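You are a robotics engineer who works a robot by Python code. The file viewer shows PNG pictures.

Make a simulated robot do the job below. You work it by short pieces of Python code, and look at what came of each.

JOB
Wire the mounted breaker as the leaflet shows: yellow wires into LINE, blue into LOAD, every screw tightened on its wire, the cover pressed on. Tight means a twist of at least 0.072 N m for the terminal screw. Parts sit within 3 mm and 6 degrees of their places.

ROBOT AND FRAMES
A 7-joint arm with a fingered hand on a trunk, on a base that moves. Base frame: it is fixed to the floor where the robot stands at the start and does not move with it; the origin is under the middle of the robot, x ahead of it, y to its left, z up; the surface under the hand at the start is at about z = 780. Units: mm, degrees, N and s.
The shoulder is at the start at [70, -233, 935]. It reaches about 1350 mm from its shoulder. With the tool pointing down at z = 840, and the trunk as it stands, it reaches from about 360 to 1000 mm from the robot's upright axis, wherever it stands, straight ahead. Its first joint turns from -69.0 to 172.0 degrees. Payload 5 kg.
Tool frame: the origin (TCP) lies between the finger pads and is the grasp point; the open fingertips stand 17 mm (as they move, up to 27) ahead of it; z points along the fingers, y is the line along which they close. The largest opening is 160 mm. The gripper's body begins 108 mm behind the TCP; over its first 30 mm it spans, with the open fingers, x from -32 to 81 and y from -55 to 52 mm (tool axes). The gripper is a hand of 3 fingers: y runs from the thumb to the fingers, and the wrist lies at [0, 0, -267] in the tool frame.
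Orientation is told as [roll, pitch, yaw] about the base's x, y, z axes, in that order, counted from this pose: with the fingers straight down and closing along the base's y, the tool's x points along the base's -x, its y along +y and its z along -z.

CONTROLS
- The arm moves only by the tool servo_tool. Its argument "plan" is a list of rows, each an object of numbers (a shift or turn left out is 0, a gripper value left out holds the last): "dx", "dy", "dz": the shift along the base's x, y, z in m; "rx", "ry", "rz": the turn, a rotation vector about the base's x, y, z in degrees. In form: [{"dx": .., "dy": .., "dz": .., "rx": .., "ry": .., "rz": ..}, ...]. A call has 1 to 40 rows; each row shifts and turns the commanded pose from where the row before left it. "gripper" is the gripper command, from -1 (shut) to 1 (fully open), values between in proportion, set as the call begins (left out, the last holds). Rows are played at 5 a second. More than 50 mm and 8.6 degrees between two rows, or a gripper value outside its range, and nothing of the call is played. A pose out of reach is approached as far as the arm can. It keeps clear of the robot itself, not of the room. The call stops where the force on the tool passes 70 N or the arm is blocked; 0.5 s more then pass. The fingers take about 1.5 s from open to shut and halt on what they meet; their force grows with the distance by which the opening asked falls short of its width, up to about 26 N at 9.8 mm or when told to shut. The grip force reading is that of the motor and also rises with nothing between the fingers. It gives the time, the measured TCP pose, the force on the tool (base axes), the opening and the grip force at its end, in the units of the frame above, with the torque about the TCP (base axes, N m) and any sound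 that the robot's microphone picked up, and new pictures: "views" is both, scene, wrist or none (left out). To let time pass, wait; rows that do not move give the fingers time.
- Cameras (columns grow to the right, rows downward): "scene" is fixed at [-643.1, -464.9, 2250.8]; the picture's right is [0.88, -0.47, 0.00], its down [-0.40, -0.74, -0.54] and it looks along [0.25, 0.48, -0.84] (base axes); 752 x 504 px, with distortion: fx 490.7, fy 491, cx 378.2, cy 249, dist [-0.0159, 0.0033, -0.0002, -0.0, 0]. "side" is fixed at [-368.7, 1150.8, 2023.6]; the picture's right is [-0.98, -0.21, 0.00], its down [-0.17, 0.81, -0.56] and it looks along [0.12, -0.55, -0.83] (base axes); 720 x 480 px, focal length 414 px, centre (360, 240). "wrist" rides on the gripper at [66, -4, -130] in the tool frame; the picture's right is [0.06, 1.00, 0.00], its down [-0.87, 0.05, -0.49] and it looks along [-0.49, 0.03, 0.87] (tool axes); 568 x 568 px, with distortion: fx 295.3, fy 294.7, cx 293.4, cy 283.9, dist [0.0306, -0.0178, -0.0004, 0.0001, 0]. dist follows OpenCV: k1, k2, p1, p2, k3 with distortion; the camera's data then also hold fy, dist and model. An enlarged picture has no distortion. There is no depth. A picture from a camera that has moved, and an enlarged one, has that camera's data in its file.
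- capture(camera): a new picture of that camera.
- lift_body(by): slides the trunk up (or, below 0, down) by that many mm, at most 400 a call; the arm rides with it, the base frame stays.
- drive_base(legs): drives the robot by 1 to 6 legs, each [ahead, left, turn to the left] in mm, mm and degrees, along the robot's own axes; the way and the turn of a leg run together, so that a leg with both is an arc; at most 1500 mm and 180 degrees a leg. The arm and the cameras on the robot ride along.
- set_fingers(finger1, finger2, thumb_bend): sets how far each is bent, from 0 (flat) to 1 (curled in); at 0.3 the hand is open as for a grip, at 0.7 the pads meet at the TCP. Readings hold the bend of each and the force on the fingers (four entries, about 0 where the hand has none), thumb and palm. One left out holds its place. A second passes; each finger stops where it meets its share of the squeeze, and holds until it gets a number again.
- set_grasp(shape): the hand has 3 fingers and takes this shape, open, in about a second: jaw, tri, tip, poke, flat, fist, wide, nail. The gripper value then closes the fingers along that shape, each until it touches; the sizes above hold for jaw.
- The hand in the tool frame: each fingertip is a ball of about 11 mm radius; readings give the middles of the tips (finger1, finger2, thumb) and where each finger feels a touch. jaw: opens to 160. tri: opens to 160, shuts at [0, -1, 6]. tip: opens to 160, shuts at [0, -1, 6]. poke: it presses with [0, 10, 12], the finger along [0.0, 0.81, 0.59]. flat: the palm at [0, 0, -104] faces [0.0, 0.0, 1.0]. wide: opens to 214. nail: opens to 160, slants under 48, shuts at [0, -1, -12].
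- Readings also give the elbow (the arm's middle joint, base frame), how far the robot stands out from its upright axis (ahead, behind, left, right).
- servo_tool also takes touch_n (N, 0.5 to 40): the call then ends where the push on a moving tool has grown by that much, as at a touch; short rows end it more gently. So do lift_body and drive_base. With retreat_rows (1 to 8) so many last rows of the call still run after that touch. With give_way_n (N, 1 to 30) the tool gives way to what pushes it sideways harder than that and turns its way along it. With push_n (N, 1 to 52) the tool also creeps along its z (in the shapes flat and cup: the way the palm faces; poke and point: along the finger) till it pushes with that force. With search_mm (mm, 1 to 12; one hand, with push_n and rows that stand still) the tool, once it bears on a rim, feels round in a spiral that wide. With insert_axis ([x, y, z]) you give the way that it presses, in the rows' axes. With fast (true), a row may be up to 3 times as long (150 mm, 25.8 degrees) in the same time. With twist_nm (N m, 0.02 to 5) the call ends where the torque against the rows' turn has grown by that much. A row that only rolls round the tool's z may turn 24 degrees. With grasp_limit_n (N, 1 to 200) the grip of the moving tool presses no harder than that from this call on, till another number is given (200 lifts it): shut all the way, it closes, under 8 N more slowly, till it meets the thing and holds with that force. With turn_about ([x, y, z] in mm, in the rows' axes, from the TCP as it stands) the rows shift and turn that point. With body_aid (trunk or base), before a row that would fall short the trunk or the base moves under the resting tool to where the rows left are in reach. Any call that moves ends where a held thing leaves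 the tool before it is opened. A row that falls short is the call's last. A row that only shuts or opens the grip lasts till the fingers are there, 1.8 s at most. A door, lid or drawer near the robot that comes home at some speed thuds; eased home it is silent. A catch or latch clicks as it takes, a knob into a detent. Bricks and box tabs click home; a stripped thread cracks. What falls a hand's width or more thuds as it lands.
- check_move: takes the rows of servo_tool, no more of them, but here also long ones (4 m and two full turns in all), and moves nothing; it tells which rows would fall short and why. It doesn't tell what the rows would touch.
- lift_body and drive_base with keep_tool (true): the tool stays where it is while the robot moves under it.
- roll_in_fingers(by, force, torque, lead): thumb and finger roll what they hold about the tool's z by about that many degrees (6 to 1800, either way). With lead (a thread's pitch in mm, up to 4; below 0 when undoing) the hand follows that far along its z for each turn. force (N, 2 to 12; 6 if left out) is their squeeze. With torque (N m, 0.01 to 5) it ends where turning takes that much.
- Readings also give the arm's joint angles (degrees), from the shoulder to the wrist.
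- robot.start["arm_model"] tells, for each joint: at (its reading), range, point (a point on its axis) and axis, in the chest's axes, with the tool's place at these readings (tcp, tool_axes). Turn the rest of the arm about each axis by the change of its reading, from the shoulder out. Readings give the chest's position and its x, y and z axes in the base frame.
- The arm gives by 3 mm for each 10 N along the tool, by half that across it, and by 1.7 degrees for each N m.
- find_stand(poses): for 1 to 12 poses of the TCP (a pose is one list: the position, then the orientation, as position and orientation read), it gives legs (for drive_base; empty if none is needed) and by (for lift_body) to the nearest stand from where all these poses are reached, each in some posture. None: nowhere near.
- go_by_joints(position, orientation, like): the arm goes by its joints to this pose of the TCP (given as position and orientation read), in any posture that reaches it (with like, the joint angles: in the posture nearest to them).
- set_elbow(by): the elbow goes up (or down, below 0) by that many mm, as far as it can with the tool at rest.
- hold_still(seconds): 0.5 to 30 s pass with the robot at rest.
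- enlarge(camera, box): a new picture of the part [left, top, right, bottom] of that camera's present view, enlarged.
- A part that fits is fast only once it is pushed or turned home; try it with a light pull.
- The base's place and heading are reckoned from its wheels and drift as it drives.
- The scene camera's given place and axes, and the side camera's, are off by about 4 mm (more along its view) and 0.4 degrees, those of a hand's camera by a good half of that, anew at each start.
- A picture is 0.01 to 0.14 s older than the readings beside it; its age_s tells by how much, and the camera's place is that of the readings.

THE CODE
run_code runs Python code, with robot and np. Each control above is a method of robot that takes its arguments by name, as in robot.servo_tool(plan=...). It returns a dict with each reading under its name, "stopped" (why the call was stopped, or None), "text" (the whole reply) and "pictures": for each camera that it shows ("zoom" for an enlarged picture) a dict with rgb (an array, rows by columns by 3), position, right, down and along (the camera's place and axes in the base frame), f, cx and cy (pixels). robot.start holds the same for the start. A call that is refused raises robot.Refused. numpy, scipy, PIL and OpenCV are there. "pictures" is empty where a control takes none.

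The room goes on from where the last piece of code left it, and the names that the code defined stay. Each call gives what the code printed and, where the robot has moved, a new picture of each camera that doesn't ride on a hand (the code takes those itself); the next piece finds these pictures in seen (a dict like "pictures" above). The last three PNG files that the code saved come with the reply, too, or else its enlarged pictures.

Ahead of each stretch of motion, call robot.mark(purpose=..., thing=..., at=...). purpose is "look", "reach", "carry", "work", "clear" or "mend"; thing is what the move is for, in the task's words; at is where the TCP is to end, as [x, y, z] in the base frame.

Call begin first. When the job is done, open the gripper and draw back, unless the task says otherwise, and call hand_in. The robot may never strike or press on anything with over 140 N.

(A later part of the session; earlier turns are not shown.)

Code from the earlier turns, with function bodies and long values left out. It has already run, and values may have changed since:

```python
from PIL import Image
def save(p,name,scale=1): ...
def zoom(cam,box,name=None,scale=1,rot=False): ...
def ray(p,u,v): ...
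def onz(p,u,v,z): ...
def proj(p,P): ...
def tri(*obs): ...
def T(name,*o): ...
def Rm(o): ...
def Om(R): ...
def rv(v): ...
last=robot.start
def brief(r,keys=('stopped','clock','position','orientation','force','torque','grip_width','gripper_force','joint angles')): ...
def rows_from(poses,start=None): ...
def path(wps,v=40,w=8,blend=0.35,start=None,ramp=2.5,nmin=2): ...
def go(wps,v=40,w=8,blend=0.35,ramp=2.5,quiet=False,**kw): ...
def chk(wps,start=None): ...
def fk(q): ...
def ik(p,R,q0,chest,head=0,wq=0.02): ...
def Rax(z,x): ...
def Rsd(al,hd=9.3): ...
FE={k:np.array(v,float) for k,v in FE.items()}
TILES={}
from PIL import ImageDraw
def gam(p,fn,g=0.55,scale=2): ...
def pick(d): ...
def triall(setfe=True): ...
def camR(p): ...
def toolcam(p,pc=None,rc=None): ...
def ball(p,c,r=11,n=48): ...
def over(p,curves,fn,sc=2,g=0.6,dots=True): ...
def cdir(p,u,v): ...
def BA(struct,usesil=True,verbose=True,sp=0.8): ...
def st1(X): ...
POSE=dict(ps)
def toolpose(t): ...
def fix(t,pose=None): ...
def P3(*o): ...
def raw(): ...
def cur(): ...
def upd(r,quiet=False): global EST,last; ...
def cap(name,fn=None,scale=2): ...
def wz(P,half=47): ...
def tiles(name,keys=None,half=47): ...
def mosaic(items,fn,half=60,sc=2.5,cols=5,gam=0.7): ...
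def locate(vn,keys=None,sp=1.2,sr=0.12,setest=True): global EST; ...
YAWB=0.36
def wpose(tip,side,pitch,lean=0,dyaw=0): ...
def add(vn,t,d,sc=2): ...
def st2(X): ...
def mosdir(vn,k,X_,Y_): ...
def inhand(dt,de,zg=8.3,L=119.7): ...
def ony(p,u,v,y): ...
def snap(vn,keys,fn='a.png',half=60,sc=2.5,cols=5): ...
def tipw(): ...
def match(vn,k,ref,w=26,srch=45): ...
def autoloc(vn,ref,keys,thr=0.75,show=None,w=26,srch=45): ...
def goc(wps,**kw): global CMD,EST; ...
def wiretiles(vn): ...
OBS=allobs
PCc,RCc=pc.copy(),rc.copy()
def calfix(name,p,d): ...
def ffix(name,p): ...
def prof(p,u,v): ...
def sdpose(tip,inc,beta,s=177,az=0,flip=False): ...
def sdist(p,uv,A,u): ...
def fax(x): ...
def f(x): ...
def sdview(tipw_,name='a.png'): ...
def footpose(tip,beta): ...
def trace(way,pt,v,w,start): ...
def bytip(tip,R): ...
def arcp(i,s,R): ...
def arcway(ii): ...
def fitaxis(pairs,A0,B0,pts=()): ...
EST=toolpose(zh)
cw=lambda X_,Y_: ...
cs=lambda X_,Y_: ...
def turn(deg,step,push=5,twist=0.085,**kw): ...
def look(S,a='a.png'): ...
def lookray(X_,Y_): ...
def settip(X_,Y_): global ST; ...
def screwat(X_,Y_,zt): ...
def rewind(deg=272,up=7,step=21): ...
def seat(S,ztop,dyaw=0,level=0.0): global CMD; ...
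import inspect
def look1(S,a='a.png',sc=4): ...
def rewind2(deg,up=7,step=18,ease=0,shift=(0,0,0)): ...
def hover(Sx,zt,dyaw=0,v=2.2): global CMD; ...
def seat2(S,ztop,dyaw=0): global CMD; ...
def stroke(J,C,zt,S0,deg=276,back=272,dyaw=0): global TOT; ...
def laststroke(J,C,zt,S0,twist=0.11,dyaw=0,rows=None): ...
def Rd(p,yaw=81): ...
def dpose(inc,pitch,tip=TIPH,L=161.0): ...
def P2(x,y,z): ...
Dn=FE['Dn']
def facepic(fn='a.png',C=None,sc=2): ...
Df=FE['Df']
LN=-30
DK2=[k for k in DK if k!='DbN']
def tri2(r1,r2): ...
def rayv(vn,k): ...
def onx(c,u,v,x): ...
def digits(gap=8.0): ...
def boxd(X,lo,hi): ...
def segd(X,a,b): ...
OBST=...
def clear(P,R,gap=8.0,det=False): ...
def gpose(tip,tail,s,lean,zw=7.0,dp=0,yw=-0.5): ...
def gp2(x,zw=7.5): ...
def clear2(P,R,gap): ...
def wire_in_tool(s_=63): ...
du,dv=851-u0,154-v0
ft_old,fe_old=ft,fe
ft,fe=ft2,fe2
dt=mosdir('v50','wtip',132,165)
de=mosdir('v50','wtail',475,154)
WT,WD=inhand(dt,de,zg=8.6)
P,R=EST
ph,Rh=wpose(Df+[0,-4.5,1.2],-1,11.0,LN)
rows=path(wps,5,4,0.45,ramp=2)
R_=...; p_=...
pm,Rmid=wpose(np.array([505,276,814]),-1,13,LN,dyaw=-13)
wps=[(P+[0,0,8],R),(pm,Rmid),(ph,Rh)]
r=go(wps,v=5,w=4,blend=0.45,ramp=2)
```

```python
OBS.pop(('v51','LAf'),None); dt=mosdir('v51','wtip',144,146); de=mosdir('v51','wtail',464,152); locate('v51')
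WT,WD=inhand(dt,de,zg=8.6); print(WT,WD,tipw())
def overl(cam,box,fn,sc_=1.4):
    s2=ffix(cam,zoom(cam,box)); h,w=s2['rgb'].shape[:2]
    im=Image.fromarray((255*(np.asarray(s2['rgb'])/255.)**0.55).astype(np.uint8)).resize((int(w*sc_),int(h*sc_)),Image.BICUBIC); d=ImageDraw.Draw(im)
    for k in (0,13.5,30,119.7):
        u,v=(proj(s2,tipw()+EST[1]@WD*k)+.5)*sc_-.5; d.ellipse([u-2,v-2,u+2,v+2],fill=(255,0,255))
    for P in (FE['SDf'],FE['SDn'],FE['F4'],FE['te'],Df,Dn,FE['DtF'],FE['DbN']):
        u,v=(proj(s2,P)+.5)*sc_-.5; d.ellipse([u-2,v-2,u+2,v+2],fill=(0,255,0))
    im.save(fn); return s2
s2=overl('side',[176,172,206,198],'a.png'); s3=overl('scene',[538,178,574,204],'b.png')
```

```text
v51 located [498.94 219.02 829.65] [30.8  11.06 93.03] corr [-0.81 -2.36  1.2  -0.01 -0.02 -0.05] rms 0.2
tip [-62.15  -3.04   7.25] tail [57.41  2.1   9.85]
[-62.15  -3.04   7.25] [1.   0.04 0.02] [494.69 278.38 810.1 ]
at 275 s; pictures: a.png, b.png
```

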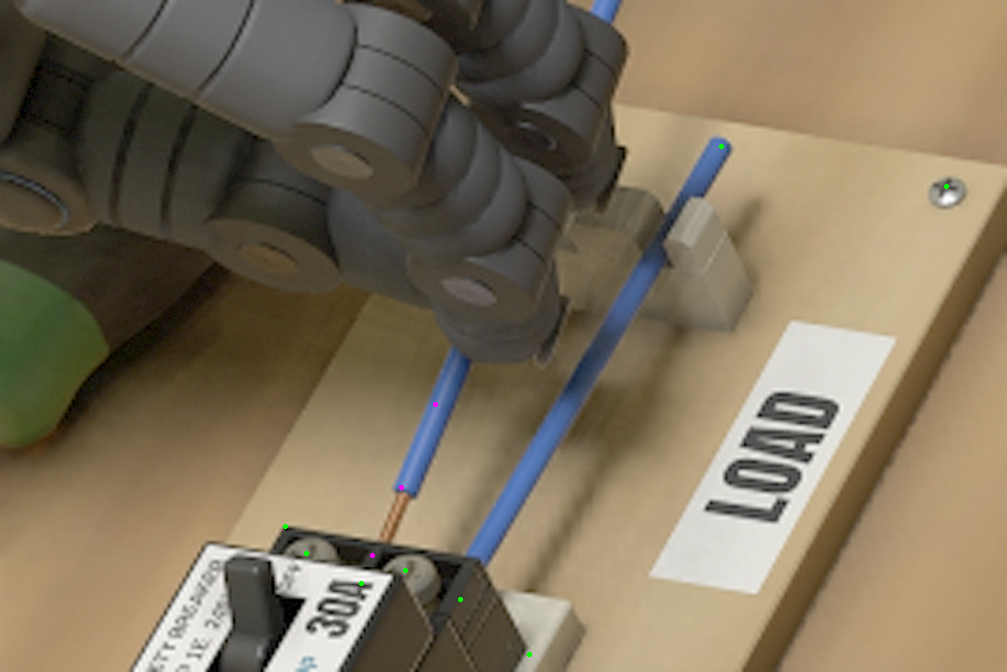

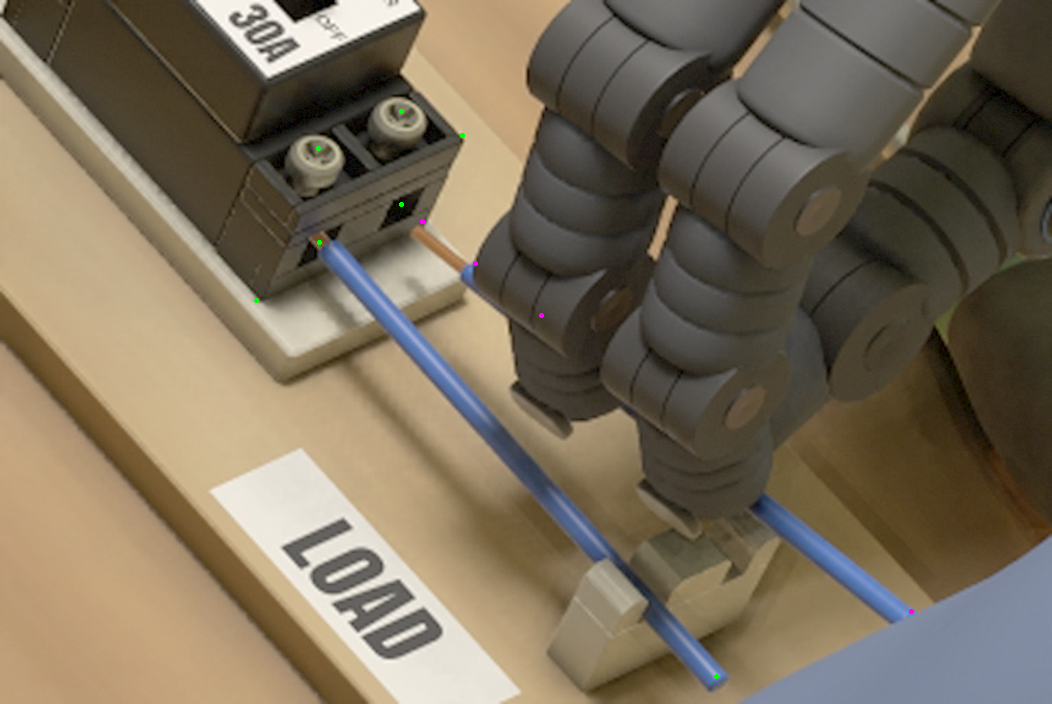

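```python
WT,WD=inhand(dt,de,zg=8.6); a=WT+dt/np.linalg.norm(dt)*1.1
b=min((PCc+de*t_ for t_ in np.linspace(120,160,801)),key=lambda b:abs(np.linalg.norm(b-a)-119.7))
# keep the wire through the grip at the felt depth
WT=a; g=np.array([0,-0.4,8.7]); WD=(g-a)/np.linalg.norm(g-a); print(WT,WD,b,tipw())
CMD=EST
r=goc([wpose(Df+[0,-1.5,0.1],-1,10.6,LN),wpose(Df+[0,2.0,-0.1],-1,10.0,LN)],v=1.6,w=1.5,blend=0.4,ramp=1.5,touch_n=2)
print(r['finger forces'],r.get('touch'))
autoloc('v52',['v51'],[k for k in DK2 if k!='LAf'])
print('tip',tipw()); t=facepic(); s3=overl('scene',[538,178,574,204],'b.png',1.1)
```

```text
tip [-62.15  -3.04   7.25] tail [57.41  2.1   9.85]
[-62.9   -3.03   8.05] [1.   0.04 0.01] [56.73  2.43 17.93] [494.24 278.96 809.28]
stopped=stopped in row 4: the held thing left the tool; the commanded pose is now the measured one | clock=275.9 | position=[499.3, 221.4, 826.6] | orientation=[30.5, 10.3, 93.1] | force=[0.4, -0.2, 0.5] | torque=[0.02, 0.01, -0.01] | grip_width=1.3 | gripper_force=5.0 | joint angles=[138.4, 22.0, -129.9, 114.3, -70.9, 63.4, -5.3]
   est [499.   221.62 827.18] [30.53 10.38 93.22] cam-tcp [-0.6   0.44  1.16]
[0.0, 0.0, 0.0, 0.1, 0.0, 0.0] None
{'F3': 1.0, 'F4': 1.0, 'LAn': 1.0, 'LBf': 1.0, 'DbF': 1.0, 'DtF': 0.99, 'DtN': 1.0, 'SDf': 0.99, 'SDn': 1.0}
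v52 located [498.21 221.   828.17] [30.53 10.4  93.07] corr [-0.79 -0.62  0.99 -0.02  0.   -0.15] rms 0.21
tip [493.5  281.17 808.48]
at 276 s; pictures: scene, side, a.png, b.png
```

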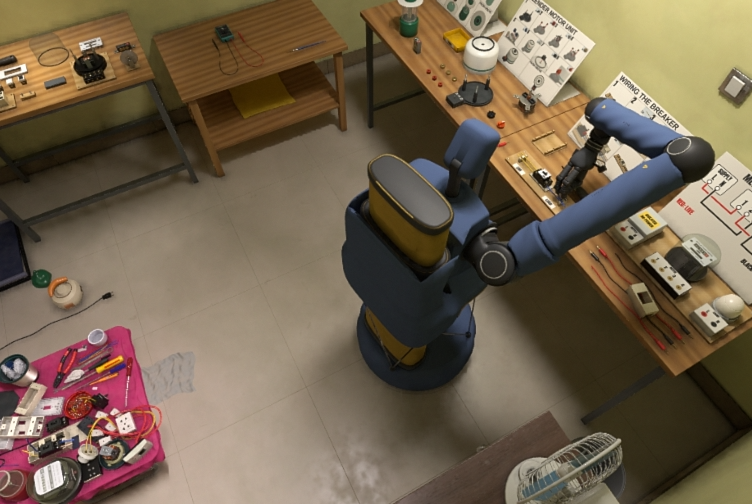

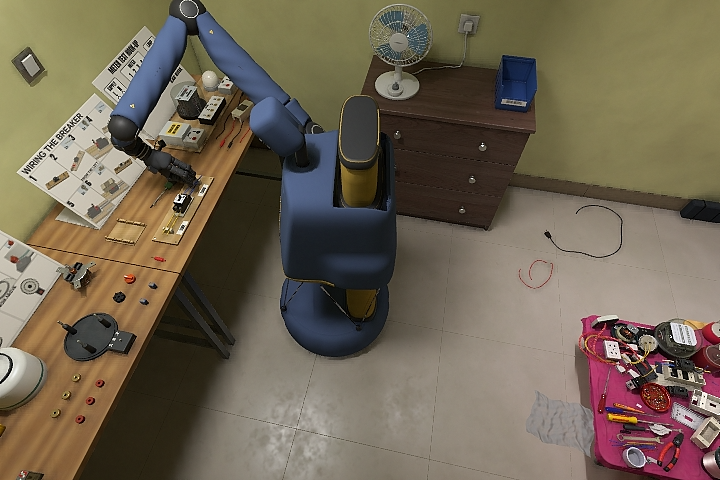

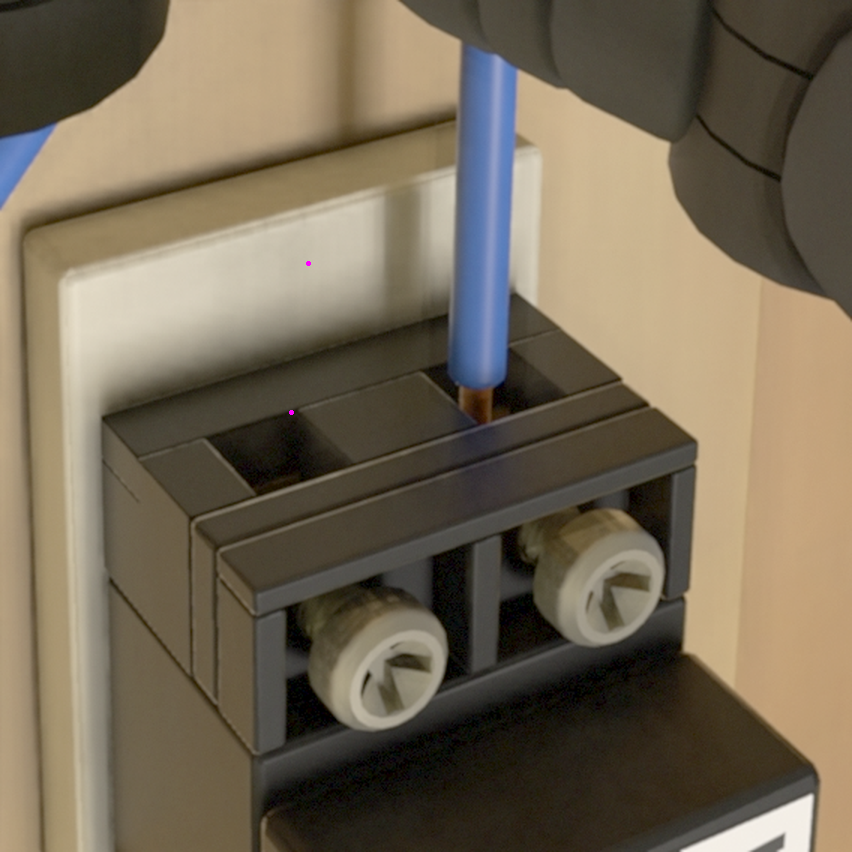

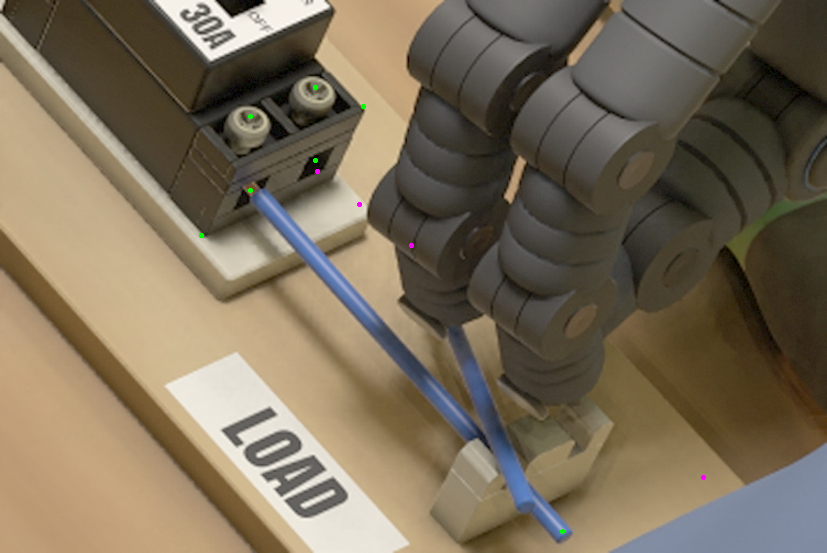

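```python
print(last['text'][:700])
ft_b,fe_b=ft,fe
FE['ft']=ft_old;FE['fe']=fe_old
for k in('ft','fe','te'): TILES['v52'][k]=wz(FE[k])
mosaic([('v52',k) for k in('ft','fe','te')],'c.png',half=130,sc=1.5)
s2=ffix('side',zoom('side',[180,176,204,192])); sc_=1.6
im=Image.fromarray((255*(np.asarray(s2['rgb'])/255.)**0.5).astype(np.uint8)).resize((1152,768),Image.BICUBIC); im.save('a.png')
p=cap('_'); Image.fromarray((255*(np.asarray(p['rgb'])/255.)**0.7).astype(np.uint8)).resize((852,852),Image.LANCZOS).save('b.png')
```

```text
clock: 275.9
position: [499.3, 221.4, 826.6]
orientation: [30.5, 10.3, 93.1]
force: [0.4, -0.2, 0.5]
torque: [0.02, 0.01, -0.01]
grip_width: 1.3
gripper_force: 5.0
shape: jaw
bend: [0.71, 0.71, 0.71]
finger forces: [0.0, 0.0, 0.0, 0.1, 0.0, 0.0]
fingertips: [[14.8, 9.0, 4.5], [-15.0, 8.1, 5.4], [0.2, -8.7, 2.9]]
joint angles: [138.4, 22.0, -129.9, 114.3, -70.9, 63.4, -5.3]
elbow: [455.9, -76.2, 1316.5]
joints allow a turn about the tool's z of: [180.0, -170.0]
trunk travel left (down, up): [-323.0, 617.0]
robot x, y, heading: [-57.4, 255.6, 10.4]
stands out: [736.0, 280.0, 280.0, 513.0]
chest position: [-49.4, 253.2, 932.9]
chest axes: [[0.9836, 0.1805, -0.004], [-0.1805, 0.9836, 0.0029], [0
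at 276 s; pictures: c.png, a.png, b.png
```

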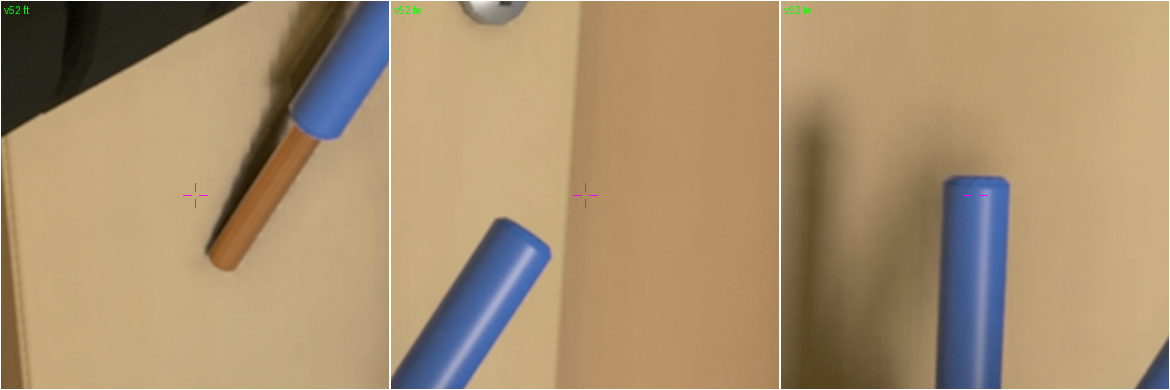

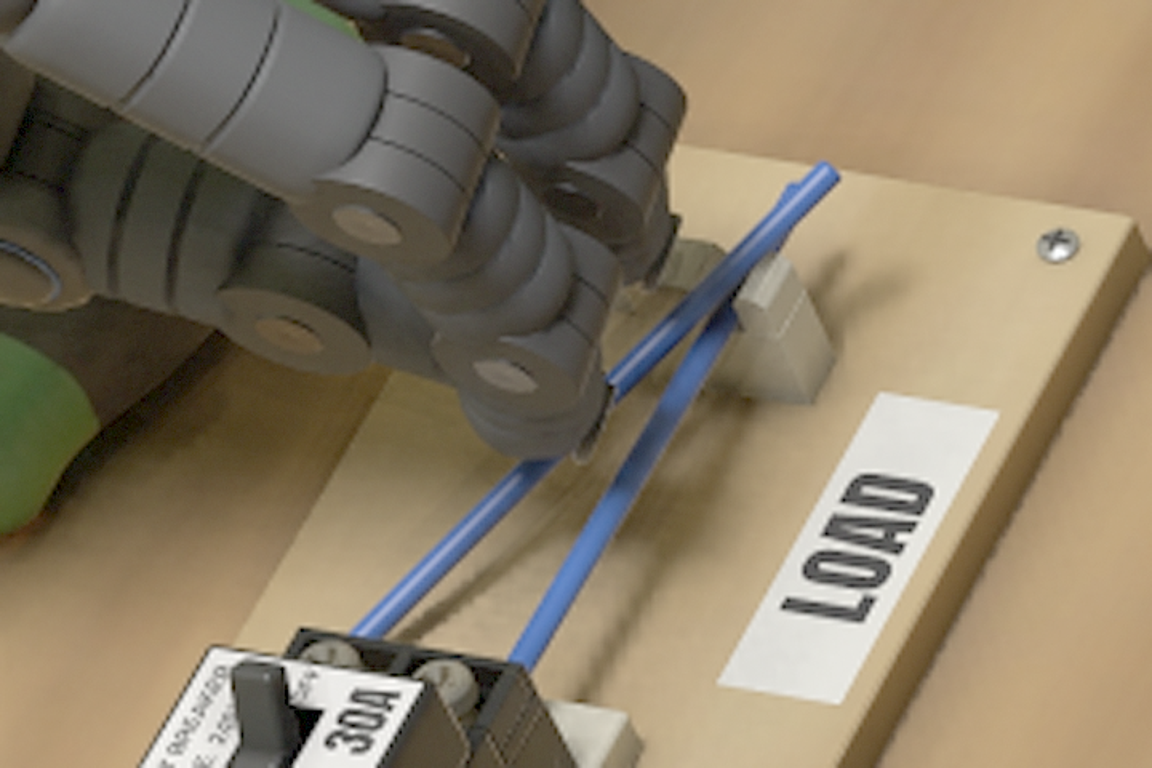

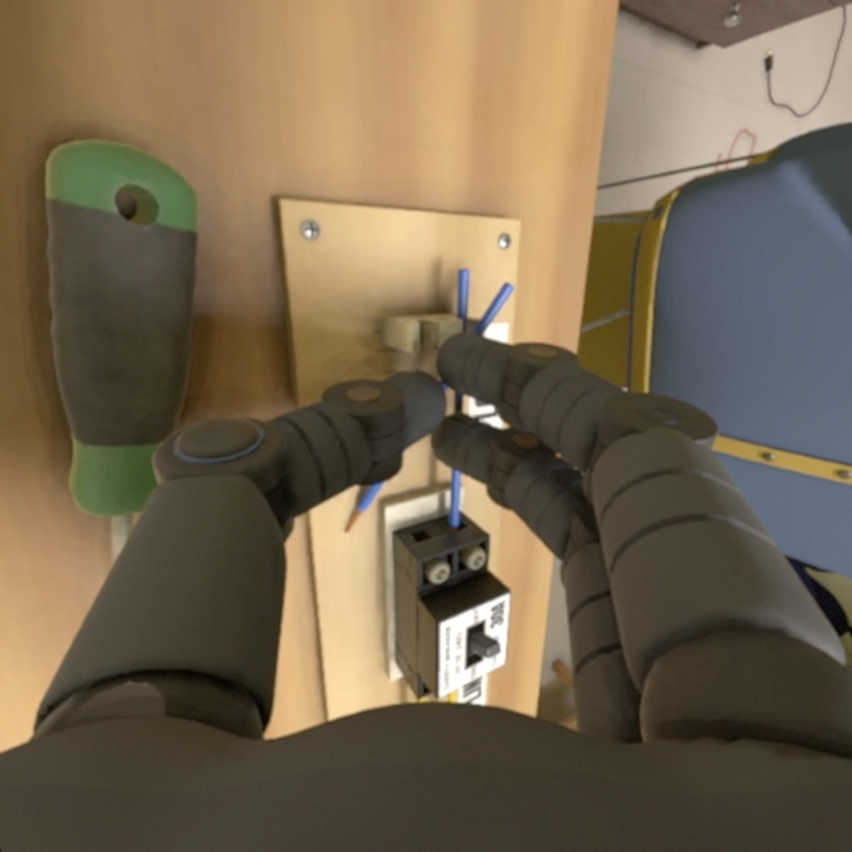

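```python
pick({('v52','ft'):(222,258),('v52','fe'):(527,238)})
o,d=rayv('v52','ft'); ft=o+d*(791.6-o[2])/d[2]; ra=rayv('v52','fe'); OBS.pop(('v52','ft'));OBS.pop(('v52','fe'))
rb=ray(s2,(829-du)/1.6-.5,(171-dv)/1.6-.5); fe,e=tri2(ra,rb); print(ft,fe,e,np.linalg.norm(fe-ft))
for vn,k,k2 in(('v4','y1t','y1e'),('v12','y2t','y2e'),('v33','b1t','b1e'),('v42','b2t','b2e')):
    P,R=POSE[vn]; print(vn,(R.T@(FE[k]-P)).round(1),(R.T@(FE[k2]-P)).round(1))
for vn in('v5','v6','v7','v8','v9','v13','v14','v15','v16'): print(vn,POSE[vn][0].round(1),Om(POSE[vn][1]).round(1),[k for k in TILES[vn] if k.startswith('w')])
res=[]
for s_ in range(56,76,1):
    for ln in range(-40,-14,2):
        for dp in(-2,0,2):
            P_,R_=gpose(ft,fe,s_,ln,8.0,dp,-0.4); c=clear2(P_,R_,3.0); res.append((round(min(c['nb']+1.9,c['board']-0.3,c['clip']+0.3),2),s_,ln,dp,{k:round(v,1) for k,v in c.items() if v<3}))
res.sort(key=lambda t:-t[0]); print(*res[:5],sep='\n')
# final pose in the far terminal with a deeper grip
WTs,WDs=WT,WD
for s_ in(48,52,57):
  for zw in(5.5,6.5,7.5):
    WT=np.array([-s_,-0.5,zw]);WD=np.array([1.,0,0]); row=[]
    for pit in(2,4,6):
        best=max((min(v+(1.5 if k=='nb' else 0) for d_ in(-3,4,13) for k,v in clear2(*wpose(Df+[0,d_,-0.5],-1,pit,ln),2.0).items() if k!='wire'),ln) for ln in range(-44,-10,2)); row.append((pit,round(best[0],1),best[1]))
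    print(s_,zw,row)
WT,WD=WTs,WDs
```

```text
[521.72 282.03 791.6 ] [465.53 181.07 821.28] [np.float64(0.10950387461558388), np.float64(0.10950387461550161)] 119.29486144532355
v4 [-57.3  -0.2   8.4] [62.8  0.   8.1]
v12 [-57.9  -0.6   9.3] [61.9 -1.   9.8]
v33 [-57.   -0.4   7.7] [63.  -0.2  8. ]
v42 [-57.8  -0.5   9.6] [62.1 -0.2  9.2]
v5 [478.1 421.8 832. ] [ -0.5  10.3 -89.8] ['wtip', 'wtail']
v6 [477.1 415.6 829.2] [  0.2   9.6 -89.6] []
v7 [476.5 412.8 830.2] [ -0.1  12.5 -89.8] []
v8 [476.7 406.2 817.1] [  0.1   0.5 -89.6] []
v9 [478.  401.8 817.3] [  0.1   0.6 -89.6] []
v13 [500.5 418.7 836.7] [-27.2  16.2 -89.9] ['wtip', 'wtail']
v14 [499.1 411.  831.8] [-27.2  16.3 -90. ] []
v15 [499.  404.4 818.8] [-26.9   3.  -89.7] []
v16 [499.  401.1 818.6] [-26.9   3.1 -89.8] []
(0.18, 69, -30, 2, {'nb': -1.6, 'board': 0.8, 'clip': -0.1, 'wire': -0.6})
(0.14, 68, -30, 0, {'nb': -1.8, 'board': 0.7, 'clip': 0.5, 'wire': -0.6})
(0.09, 68, -32, 0, {'nb': -1.6, 'board': 0.4, 'clip': 0.4, 'wire': -0.6})
(0.08, 69, -26, 2, {'nb': -1.8, 'board': 1.4, 'clip': 0.2, 'wire': -0.6})
(0.06, 68, -32, -2, {'nb': -1.8, 'board': 0.5, 'clip': 0.1, 'wire': -0.6})
48 5.5 [(2, 0.1, -40), (4, 1.2, -42), (6, 1.9, -42)]
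48 6.5 [(2, 0.1, -40), (4, 1.4, -42), (6, 2.3, -42)]
48 7.5 [(2, 0.5, -40), (4, 1.5, -42), (6, 2.8, -42)]
52 5.5 [(2, 0.2, -40), (4, 0.9, -40), (6, 2.1, -42)]
52 6.5 [(2, 0.2, -40), (4, 1.1, -40), (6, 2.3, -42)]
52 7.5 [(2, 0.7, -40), (4, 1.7, -40), (6, 2.8, -40)]
57 5.5 [(2, -3.3, -44), (4, -1.4, -42), (6, 0.9, -42)]
57 6.5 [(2, -3.0, -42), (4, -0.7, -42), (6, 1.6, -42)]
57 7.5 [(2, -2.4, -42), (4, -0.1, -42), (6, 2.2, -42)]
at 276 s; pictures: none, as the robot has not moved
```

```python
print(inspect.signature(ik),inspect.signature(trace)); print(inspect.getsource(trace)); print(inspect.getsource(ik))
def wposeB(tip,pitch,lean,s_=57,zw=7.0):
    """tip toward +x of the tool, wire pointing +y; lean>0 leans the hand toward +x (thumb up)"""
    x=rv([0,0,YAWB])@np.array([0,np.cos(np.radians(pitch)),-np.sin(np.radians(pitch))])
    R=Rax(np.cross(x,np.cross([0,0,-1],x)),x); R=rv(x*lean)@R
    return np.array(tip,float)-R@np.array([s_,-0.5,zw]),R
pB,RB=wposeB(Df+[0,-7,5],15,27); print(pB,Om(RB))
for via in (0,180):
    print('via',via); r=chk([([630,480,860],Rm([0,0,90])),([630,480,860],Rm([0,0,via])),([630,480,840],Rm([0,0,-90])),([560,300,890],Rm([-14,-7,-90])),(pB,RB),wposeB(Df+[0,13,0],3,27)])
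```

```text
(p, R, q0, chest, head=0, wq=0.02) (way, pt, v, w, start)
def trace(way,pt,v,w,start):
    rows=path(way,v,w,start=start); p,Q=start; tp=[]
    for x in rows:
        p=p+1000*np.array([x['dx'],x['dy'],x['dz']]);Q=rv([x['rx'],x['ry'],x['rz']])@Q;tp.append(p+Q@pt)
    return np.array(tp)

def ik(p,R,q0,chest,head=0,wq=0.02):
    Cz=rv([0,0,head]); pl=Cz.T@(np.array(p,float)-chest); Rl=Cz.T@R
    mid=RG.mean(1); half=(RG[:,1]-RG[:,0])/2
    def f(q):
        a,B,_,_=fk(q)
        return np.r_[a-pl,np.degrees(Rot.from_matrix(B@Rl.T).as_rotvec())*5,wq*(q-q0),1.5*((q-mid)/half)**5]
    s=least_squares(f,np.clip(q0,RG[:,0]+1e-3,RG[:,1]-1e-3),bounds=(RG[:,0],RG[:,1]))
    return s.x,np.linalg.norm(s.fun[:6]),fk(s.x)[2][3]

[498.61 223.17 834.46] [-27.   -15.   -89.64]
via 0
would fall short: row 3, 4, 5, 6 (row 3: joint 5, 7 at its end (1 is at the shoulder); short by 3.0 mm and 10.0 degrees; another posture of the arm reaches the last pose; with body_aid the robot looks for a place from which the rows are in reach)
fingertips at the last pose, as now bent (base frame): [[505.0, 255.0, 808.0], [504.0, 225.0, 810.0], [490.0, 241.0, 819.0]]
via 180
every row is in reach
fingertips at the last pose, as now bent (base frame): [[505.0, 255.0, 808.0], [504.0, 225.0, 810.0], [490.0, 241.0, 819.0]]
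at 276 s; pictures: scene, side
```

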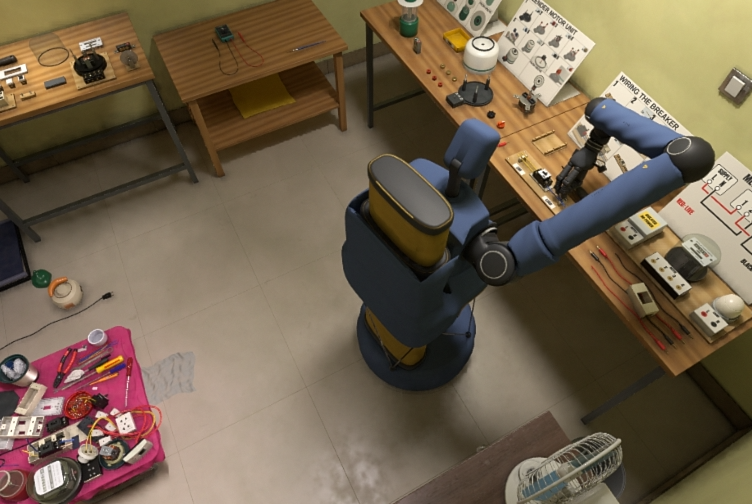

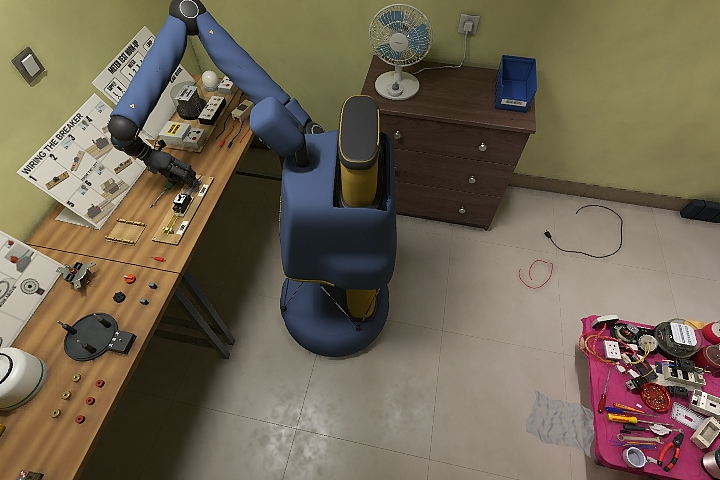

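```python
def gposeB(tip,tail,s_,lean,zw=7.5,dp=0,yw=-0.5):
    u=(tail-tip)/np.linalg.norm(tail-tip); x=-u; R=Rax(np.cross(x,np.cross([0,0,-1],x)),x); R=rv(x*lean)@R; R=rv(R[:,1]*dp)@R
    return tip+u*s_-R@np.array([0,yw,zw]),R
res=[]
for s_ in range(44,90,2):
    for ln in range(-20,50,3):
        P_,R_=gposeB(ft,fe,s_,ln,8.5); c=clear2(P_,R_,4.0); res.append((round(min(c['nb']+1.5,c['board']-0.3,c['clip']+0.3),2),s_,ln,{k:round(v,1) for k,v in c.items() if v<3}))
res.sort(key=lambda t:-t[0]); print(*res[:4],sep='\n')
for s_ in(50,54,57):
  for zw in(6,7,8):
    row=[]
    for pit in(2,3,4.5):
        best=max((min(v for d_ in(9,13) for k,v in clear2(*wposeB(Df+[0,d_,-0.5],pit,ln,s_,zw),2.0).items() if k!='wire'),ln) for ln in range(10,44,2)); row.append((pit,round(best[0],1),best[1]))
    print(s_,zw,row)
print('y2 as done',{k:round(v,1) for k,v in clear2(*wposeB(Df+[0,13,-0.5],3,27,58,9.5),2.0).items() if v<5})
for s_ in(50,54,57):
    print(s_,[(d_,min(p_ for p_ in np.arange(2,20,.5) if clear2(*wposeB(Df+[0,d_,0],p_,28,s_,7),2.0)['clip']>1.5)) for d_ in(-7,-4,-2,0,2,4,6)])
```

```text
(-1.83, 88, -8, {'nb': -3.1, 'clip': -2.1, 'wire': -0.1})
(-1.92, 88, -11, {'nb': -3.4, 'clip': -1.7, 'wire': -0.1})
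(-2.22, 88, -14, {'nb': -3.7, 'clip': -1.2, 'wire': -0.1})
(-2.28, 88, -5, {'nb': -2.8, 'clip': -2.6, 'wire': -0.1})
50 6 [(2, -0.7, 40), (3, -0.2, 40), (4.5, 0.6, 38)]
50 7 [(2, 0.0, 40), (3, 0.5, 38), (4.5, 1.4, 38)]
50 8 [(2, 0.8, 40), (3, 1.4, 38), (4.5, 2.0, 38)]
54 6 [(2, -0.6, 40), (3, -0.0, 40), (4.5, 1.0, 38)]
54 7 [(2, 0.2, 40), (3, 0.8, 38), (4.5, 1.7, 38)]
54 8 [(2, 0.9, 40), (3, 1.6, 38), (4.5, 2.5, 38)]
57 6 [(2, -0.5, 40), (3, 0.1, 40), (4.5, 1.2, 38)]
57 7 [(2, 0.3, 40), (3, 0.9, 38), (4.5, 2.0, 38)]
57 8 [(2, 1.0, 40), (3, 1.8, 38), (4.5, 2.8, 38)]
y2 as done {'nb': 0.4, 'board': 4.4, 'wire': -5.2}
50 [(-7, np.float64(18.5)), (-4, np.float64(12.0)), (-2, np.float64(2.0)), (0, np.float64(2.0)), (2, np.float64(2.0)), (4, np.float64(2.0)), (6, np.float64(2.0))]
54 [(-7, np.float64(18.5)), (-4, np.float64(17.5)), (-2, np.float64(17.5)), (0, np.float64(11.0)), (2, np.float64(2.0)), (4, np.float64(2.0)), (6, np.float64(2.0))]
57 [(-7, np.float64(18.5)), (-4, np.float64(17.5)), (-2, np.float64(17.5)), (0, np.float64(17.0)), (2, np.float64(16.5)), (4, np.float64(7.0)), (6, np.float64(2.0))]
at 276 s; pictures: none, as the robot has not moved
```

```python
pg,Rg=gpose(ft,fe,68,-30,8.0,0,-0.4); print(pg,Om(Rg))
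P,R=EST; hov=pg+[5.5,2.5,8]
print({k:round(v,1) for k,v in clear2(hov,Rg,6.0).items() if v<8},{k:round(v,1) for k,v in clear2(P,R,6.0).items() if v<8})
robot.mark(purpose='mend',thing='second blue wire',at=[float(round(v)) for v in pg])
wps=[(P+[0,0.5,8],R),(hov+[1,2,12],rv([0,0,6])@Rg),(hov,Rg)]
rows=path(wps,6,5,0.45,ramp=2); p_,R_=P.copy(),R.copy(); m=[]
for w in rows:
    p_=p_+np.array([w.get('dx',0),w.get('dy',0),w.get('dz',0)])*1000; R_=rv([w.get('rx',0),w.get('ry',0),w.get('rz',0)])@R_
    c=clear2(p_,R_,6.0); m.append((round(min(c.values()),1),min(c,key=c.get)))
print(m)
if min(v for v,k in m)>2.5:
    r=go(wps,v=6,w=5,blend=0.45,ramp=2,gripper=-0.925); CMD=(hov,Rg)
    autoloc('v53',['v46','v50'],['F3','F4','DbF','DtF'])
    for k,P_ in(('ft',ft),('fe',fe)): FE[k]=P_; TILES['v53'][k]=wz(P_)
    mosaic([('v53',k) for k in('ft','fe')],'c.png',half=60,sc=2)
    print(EST[0]-pg,wire_in_tool(68),r['fingertips'])
```

```text
[493.74 224.25 815.42] [30.   14.41 60.9 ]
{'nb': 4.5, 'board': 7.9, 'clip': 4.6, 'wire': 4.3} {'nb': 5.8, 'clip': 5.7, 'wire': 5.1}
[(6.2, 'clip'), (6.8, 'clip'), (7.5, 'clip'), (8.1, 'clip'), (8.9, 'clip'), (9.3, 'clip'), (9.3, 'clip'), (6.8, 'wire'), (4.8, 'wire'), (4.3, 'wire')]
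stopped=None | clock=278.2 | position=[500.4, 225.7, 823.4] | orientation=[30.2, 14.6, 61.4] | force=[-0.1, -0.3, -0.3] | torque=[0.0, 0.02, 0.02] | grip_width=5.8 | gripper_force=0.1 | joint angles=[132.4, 34.2, -121.8, 115.7, -67.4, 61.1, 31.6]
   est [500.13 226.77 823.81] [30.2  14.55 61.22] cam-tcp [-0.53  2.14  0.81]
{'F3': 0.99, 'F4': 1.0, 'DbF': 1.0, 'DtF': 0.99}
v53 located [499.41 226.14 824.03] [30.19 14.57 61.21] corr [-0.72 -0.63  0.23 -0.02 -0.   -0.02] rms 0.11
[5.67 1.89 8.61] [array([-13. ,  -1.7,  18.1]), array([ 2. , -1.7, 18.2]), array([17. , -1.6, 18.3])] [[15.1, 12.7, 6.9], [-14.6, 14.0, 6.7], [0.0, -15.4, 4.8]]
at 278 s; pictures: scene, side, c.png
```

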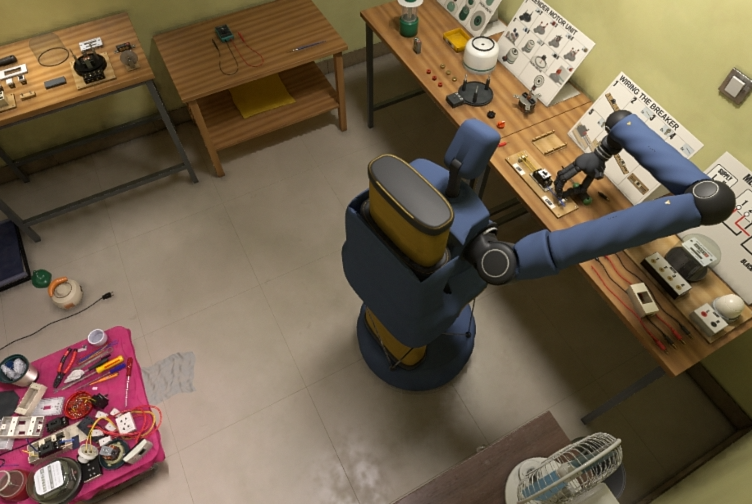

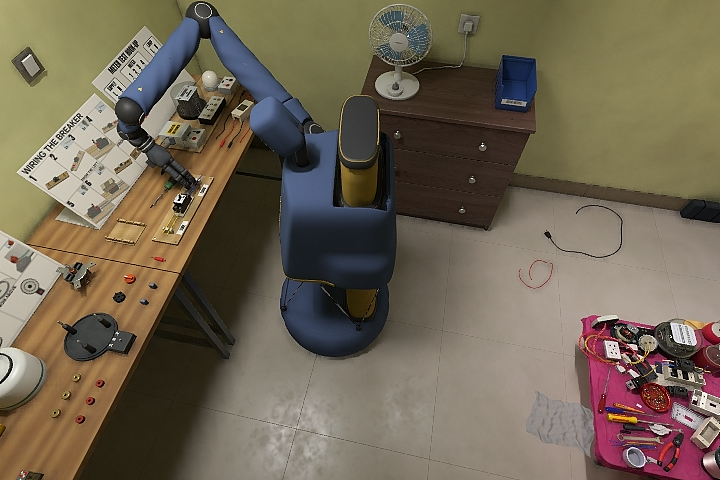

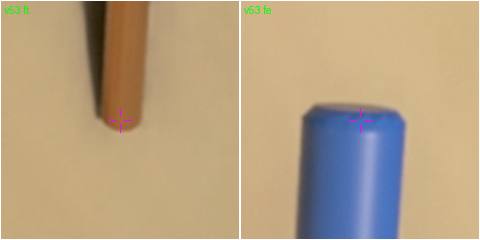

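```python
CMD=EST
r=goc([(pg+[1.8,0.8,2.6],Rg),(pg+[-0.4,0.2,-1.0],Rg)],v=1.3,w=1,blend=0.4,ramp=1.2,touch_n=3.5)
autoloc('v54',['v53','v47'],['F3','F4','DbF','DtF'])
print(EST[0]-pg,{k:round(v,1) for k,v in clear2(*EST,5.8).items() if v<8}); print(wire_in_tool(68),r['finger forces'],r.get('touch'))
for k in('ft','fe','te'): TILES['v54'][k]=wz(FE[k])
mosaic([('v54',k) for k in('ft','fe','te')],'c.png',half=60,sc=2)
```

```text
stopped=stopped in row 11: the force on the tool changed by as much as was asked; the commanded pose now lies on the row's line, as far along as the tool got | clock=280.9 | position=[495.0, 224.7, 816.3] | orientation=[29.7, 14.5, 60.9] | force=[0.0, 0.2, 0.6] | torque=[0.04, -0.07, 0.03] | grip_width=6.4 | gripper_force=0.1 | joint angles=[131.7, 34.9, -121.2, 116.9, -66.9, 59.7, 33.3]
   est [495.11 224.73 815.63] [29.64 14.58 60.75] cam-tcp [ 0.23  0.06 -1.35]
{'F3': 0.99, 'F4': 1.0, 'DbF': 1.0, 'DtF': 1.0}
v54 located [494.22 224.85 815.8 ] [29.65 14.61 60.63] corr [-0.89  0.12  0.18 -0.03  0.02 -0.12] rms 0.11
[0.48 0.6  0.38] {'nb': -2.0, 'board': 0.4, 'clip': 0.8, 'wire': 0.8}
[array([-14.4,  -0.4,   8.5]), array([ 0.6, -0.5,  8.5]), array([15.6, -0.6,  8.6])] [0.3, 0.0, 0.0, 0.0, 1.2, 0.0] [[11.9, 7.9, 14.1], None, [-6.7, -16.0, 19.1]]
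at 281 s; pictures: scene, side, c.png
```

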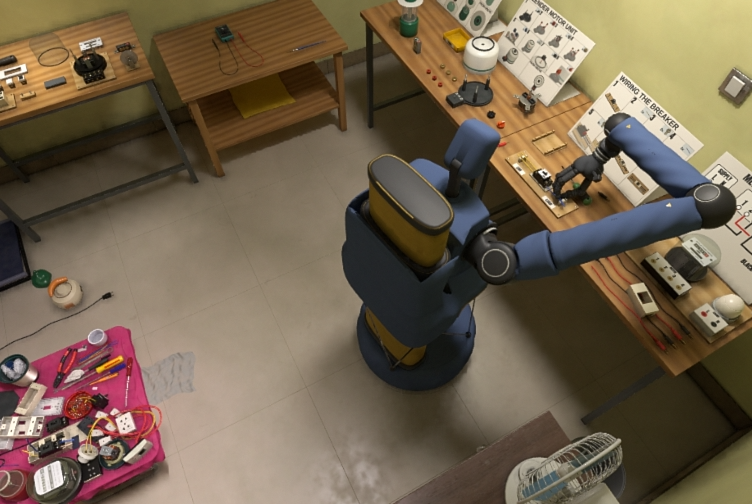

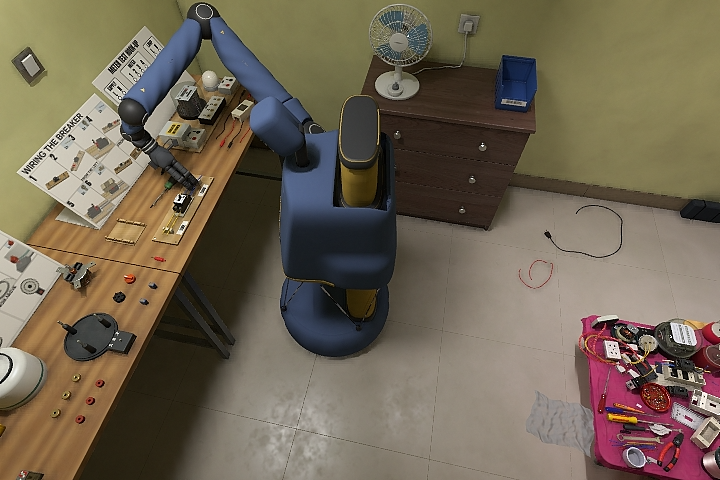

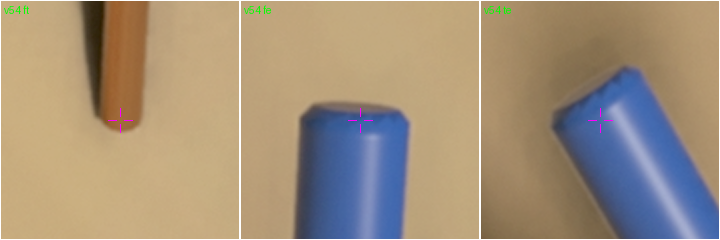

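```python
r=robot.servo_tool(plan=[{}],gripper=-1,grasp_limit_n=8); upd(r)
print(r['finger forces'],r.get('touch'),r['fingertips'])
autoloc('v55',['v54'],['F3','F4','DbF','DtF']); print(wire_in_tool(68))
for k in('ft','fe','te'): TILES['v55'][k]=wz(FE[k])
mosaic([('v55',k) for k in('ft','fe','te')],'c.png',half=90,sc=1.5)
```

```text
stopped=None | clock=281.8 | position=[494.9, 224.7, 816.3] | orientation=[29.7, 14.5, 60.9] | force=[-0.2, 1.2, 1.2] | torque=[0.02, 0.03, -0.01] | grip_width=0.9 | gripper_force=5.0 | joint angles=[131.7, 34.9, -121.2, 116.9, -66.9, 59.7, 33.3]
   est [495.01 224.73 815.6 ] [29.69 14.6  60.77] cam-tcp [ 0.21  0.06 -1.41]
[2.4, 2.4, 0.0, 0.1, 3.2, 0.0] [[14.2, 4.8, 11.5], [-15.9, 1.8, 7.3], [0.0, -1.5, 7.4]] [[15.4, 10.7, 6.2], [-15.4, 11.3, 6.3], [0.3, -11.9, 5.4]]
{'F3': 1.0, 'F4': 1.0, 'DbF': 1.0, 'DtF': 1.0}
v55 located [494.11 224.85 815.77] [29.69 14.63 60.65] corr [-0.89  0.12  0.18 -0.03  0.02 -0.12] rms 0.11
[array([-14.4,  -0.5,   8.4]), array([ 0.6, -0.6,  8.5]), array([15.6, -0.7,  8.5])]
at 282 s; pictures: scene, side, c.png
```

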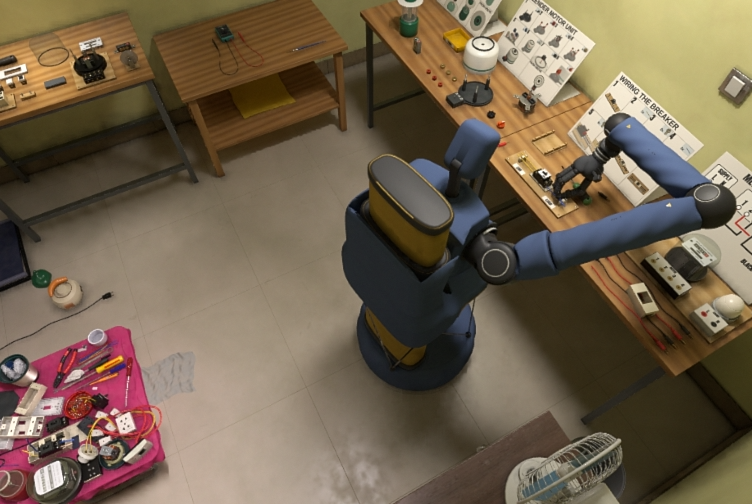

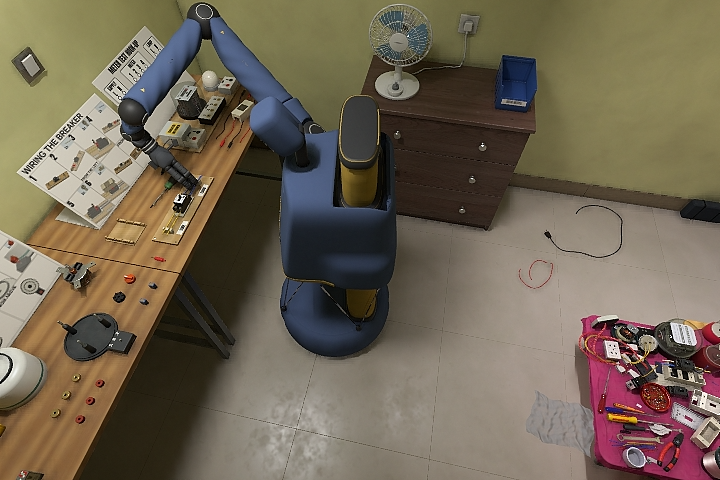

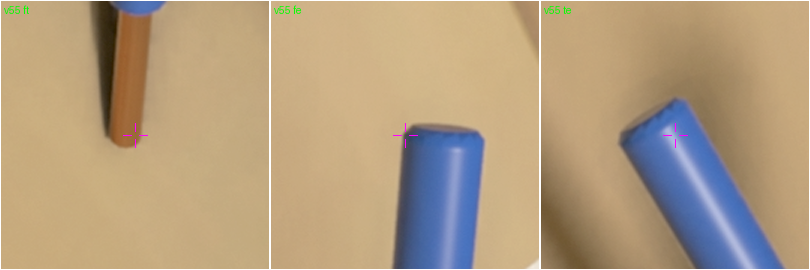

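```python
WT=np.array([-67.5,-1.8,8.3]);WD=np.array([1,0.022,0.]);WD/=np.linalg.norm(WD)
P,R=EST; RT=np.array([629.9,528.0,796.5])
ph,Rh=wpose(RT+[0,0,7],-1,0,0,dyaw=-0.05); print(ph,Om(Rh))
robot.mark(purpose='mend',thing='second blue wire',at=[629,460,805])
wps=[(P+[1,0,20],R),([560,262,858],Rm([10,6,74])),(ph+[-3,-25,32],Rh),(ph,Rh)]
r=go(wps,v=30,w=6,blend=0.45,ramp=3.5); CMD=(ph,Rh)
print(r['finger forces'],r.get('touch'),r['fingertips'])
autoloc('v56',['v31','v32','v33'],['F1','F2'],show='b.png')
p=cap('_'); Image.fromarray((255*(np.asarray(p['rgb'])/255.)**0.7).astype(np.uint8)).resize((852,852),Image.LANCZOS).save('a.png'); wiretiles('v56')
```

```text
[629.95 460.48 811.8 ] [ 0.    0.   91.57]
stopped=None | clock=285.3 | position=[630.3, 461.9, 810.2] | orientation=[0.0, -0.2, 92.1] | force=[-1.0, -0.2, -0.3] | torque=[0.01, 0.0, 0.01] | grip_width=0.0 | gripper_force=5.4 | joint angles=[132.8, 9.1, -119.7, 101.0, -60.2, 37.1, 9.0]
   est [630.38 462.58 810.71] [ 0.09 -0.19 91.94] cam-tcp [0.16 1.35 1.03]
[2.1, 2.3, 0.0, 0.0, 4.8, 0.0] [[15.7, 2.8, 9.2], [-15.2, 2.5, 9.1], [0.1, -1.8, 8.4]] [[15.4, 10.0, 5.7], [-14.7, 9.9, 6.6], [0.3, -11.9, 5.4]]
{'F1': 0.26}
at 285 s; pictures: scene, side, b.png, a.png, c.png
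```

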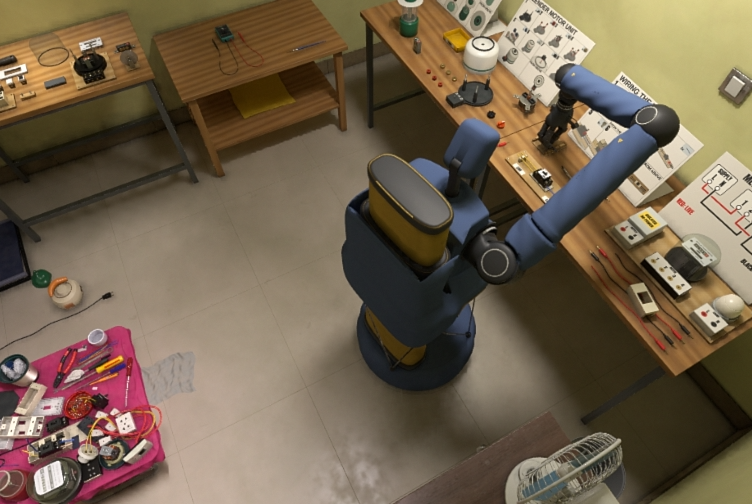

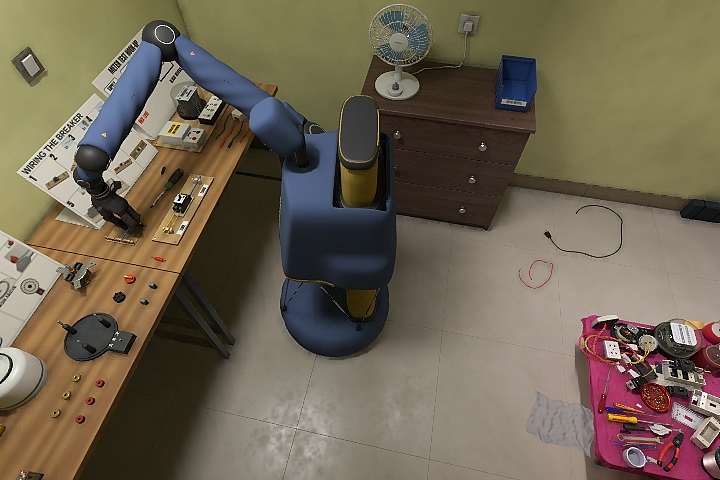

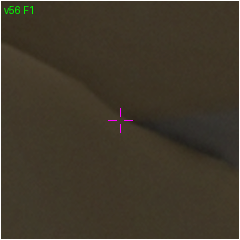

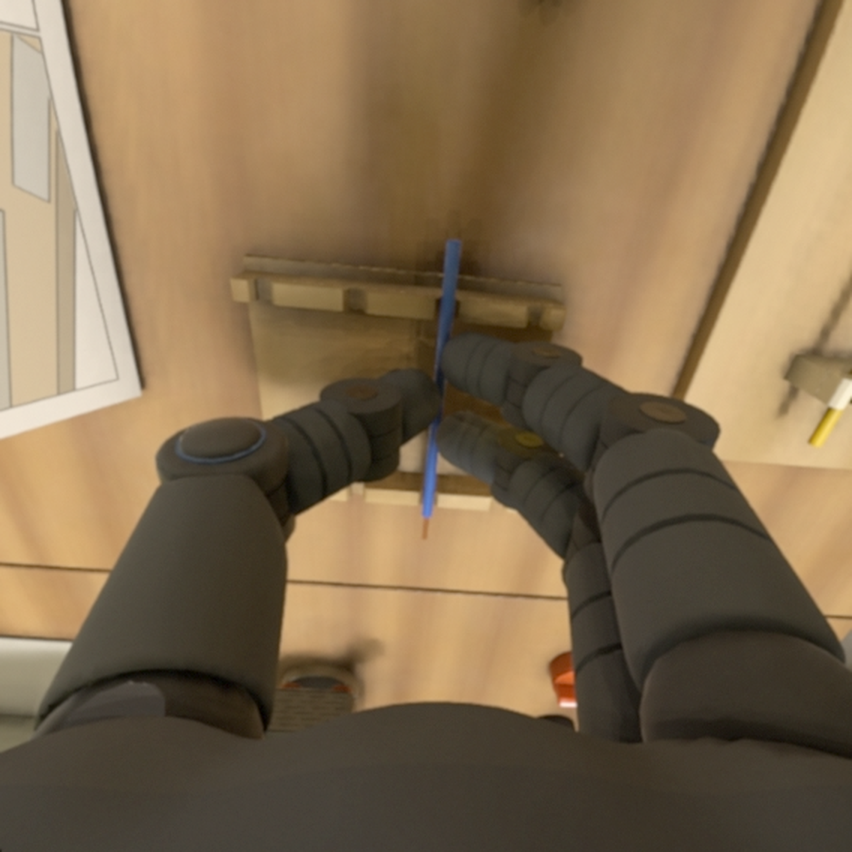

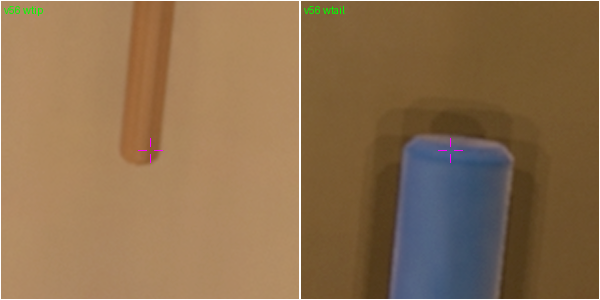

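```python
dt=mosdir('v56','wtip',140,154); de=mosdir('v56','wtail',459,147)
WT,WD=inhand(dt,de,zg=9.0); print(WT,WD,tipw(),tipw()+EST[1]@WD*119.7)
ta=wz(np.array([630,431,798.]),47); tb=wz(np.array([630,512,798.]),47)
o=Image.new('RGB',(1136,568))
for i,t in enumerate((ta,tb)): o.paste(Image.fromarray((255*(np.asarray(t['rgb'])/255.)**0.55).astype(np.uint8)),(568*i,0))
o.save('a.png')
```

```text
tip [-67.52  -2.33   7.98] tail [52.12  1.21  9.78]
[-67.52  -2.33   7.98] [1.   0.03 0.02] [630.41 530.16 802.95] [630.91 410.48 800.76]
at 285 s; pictures: a.png
```

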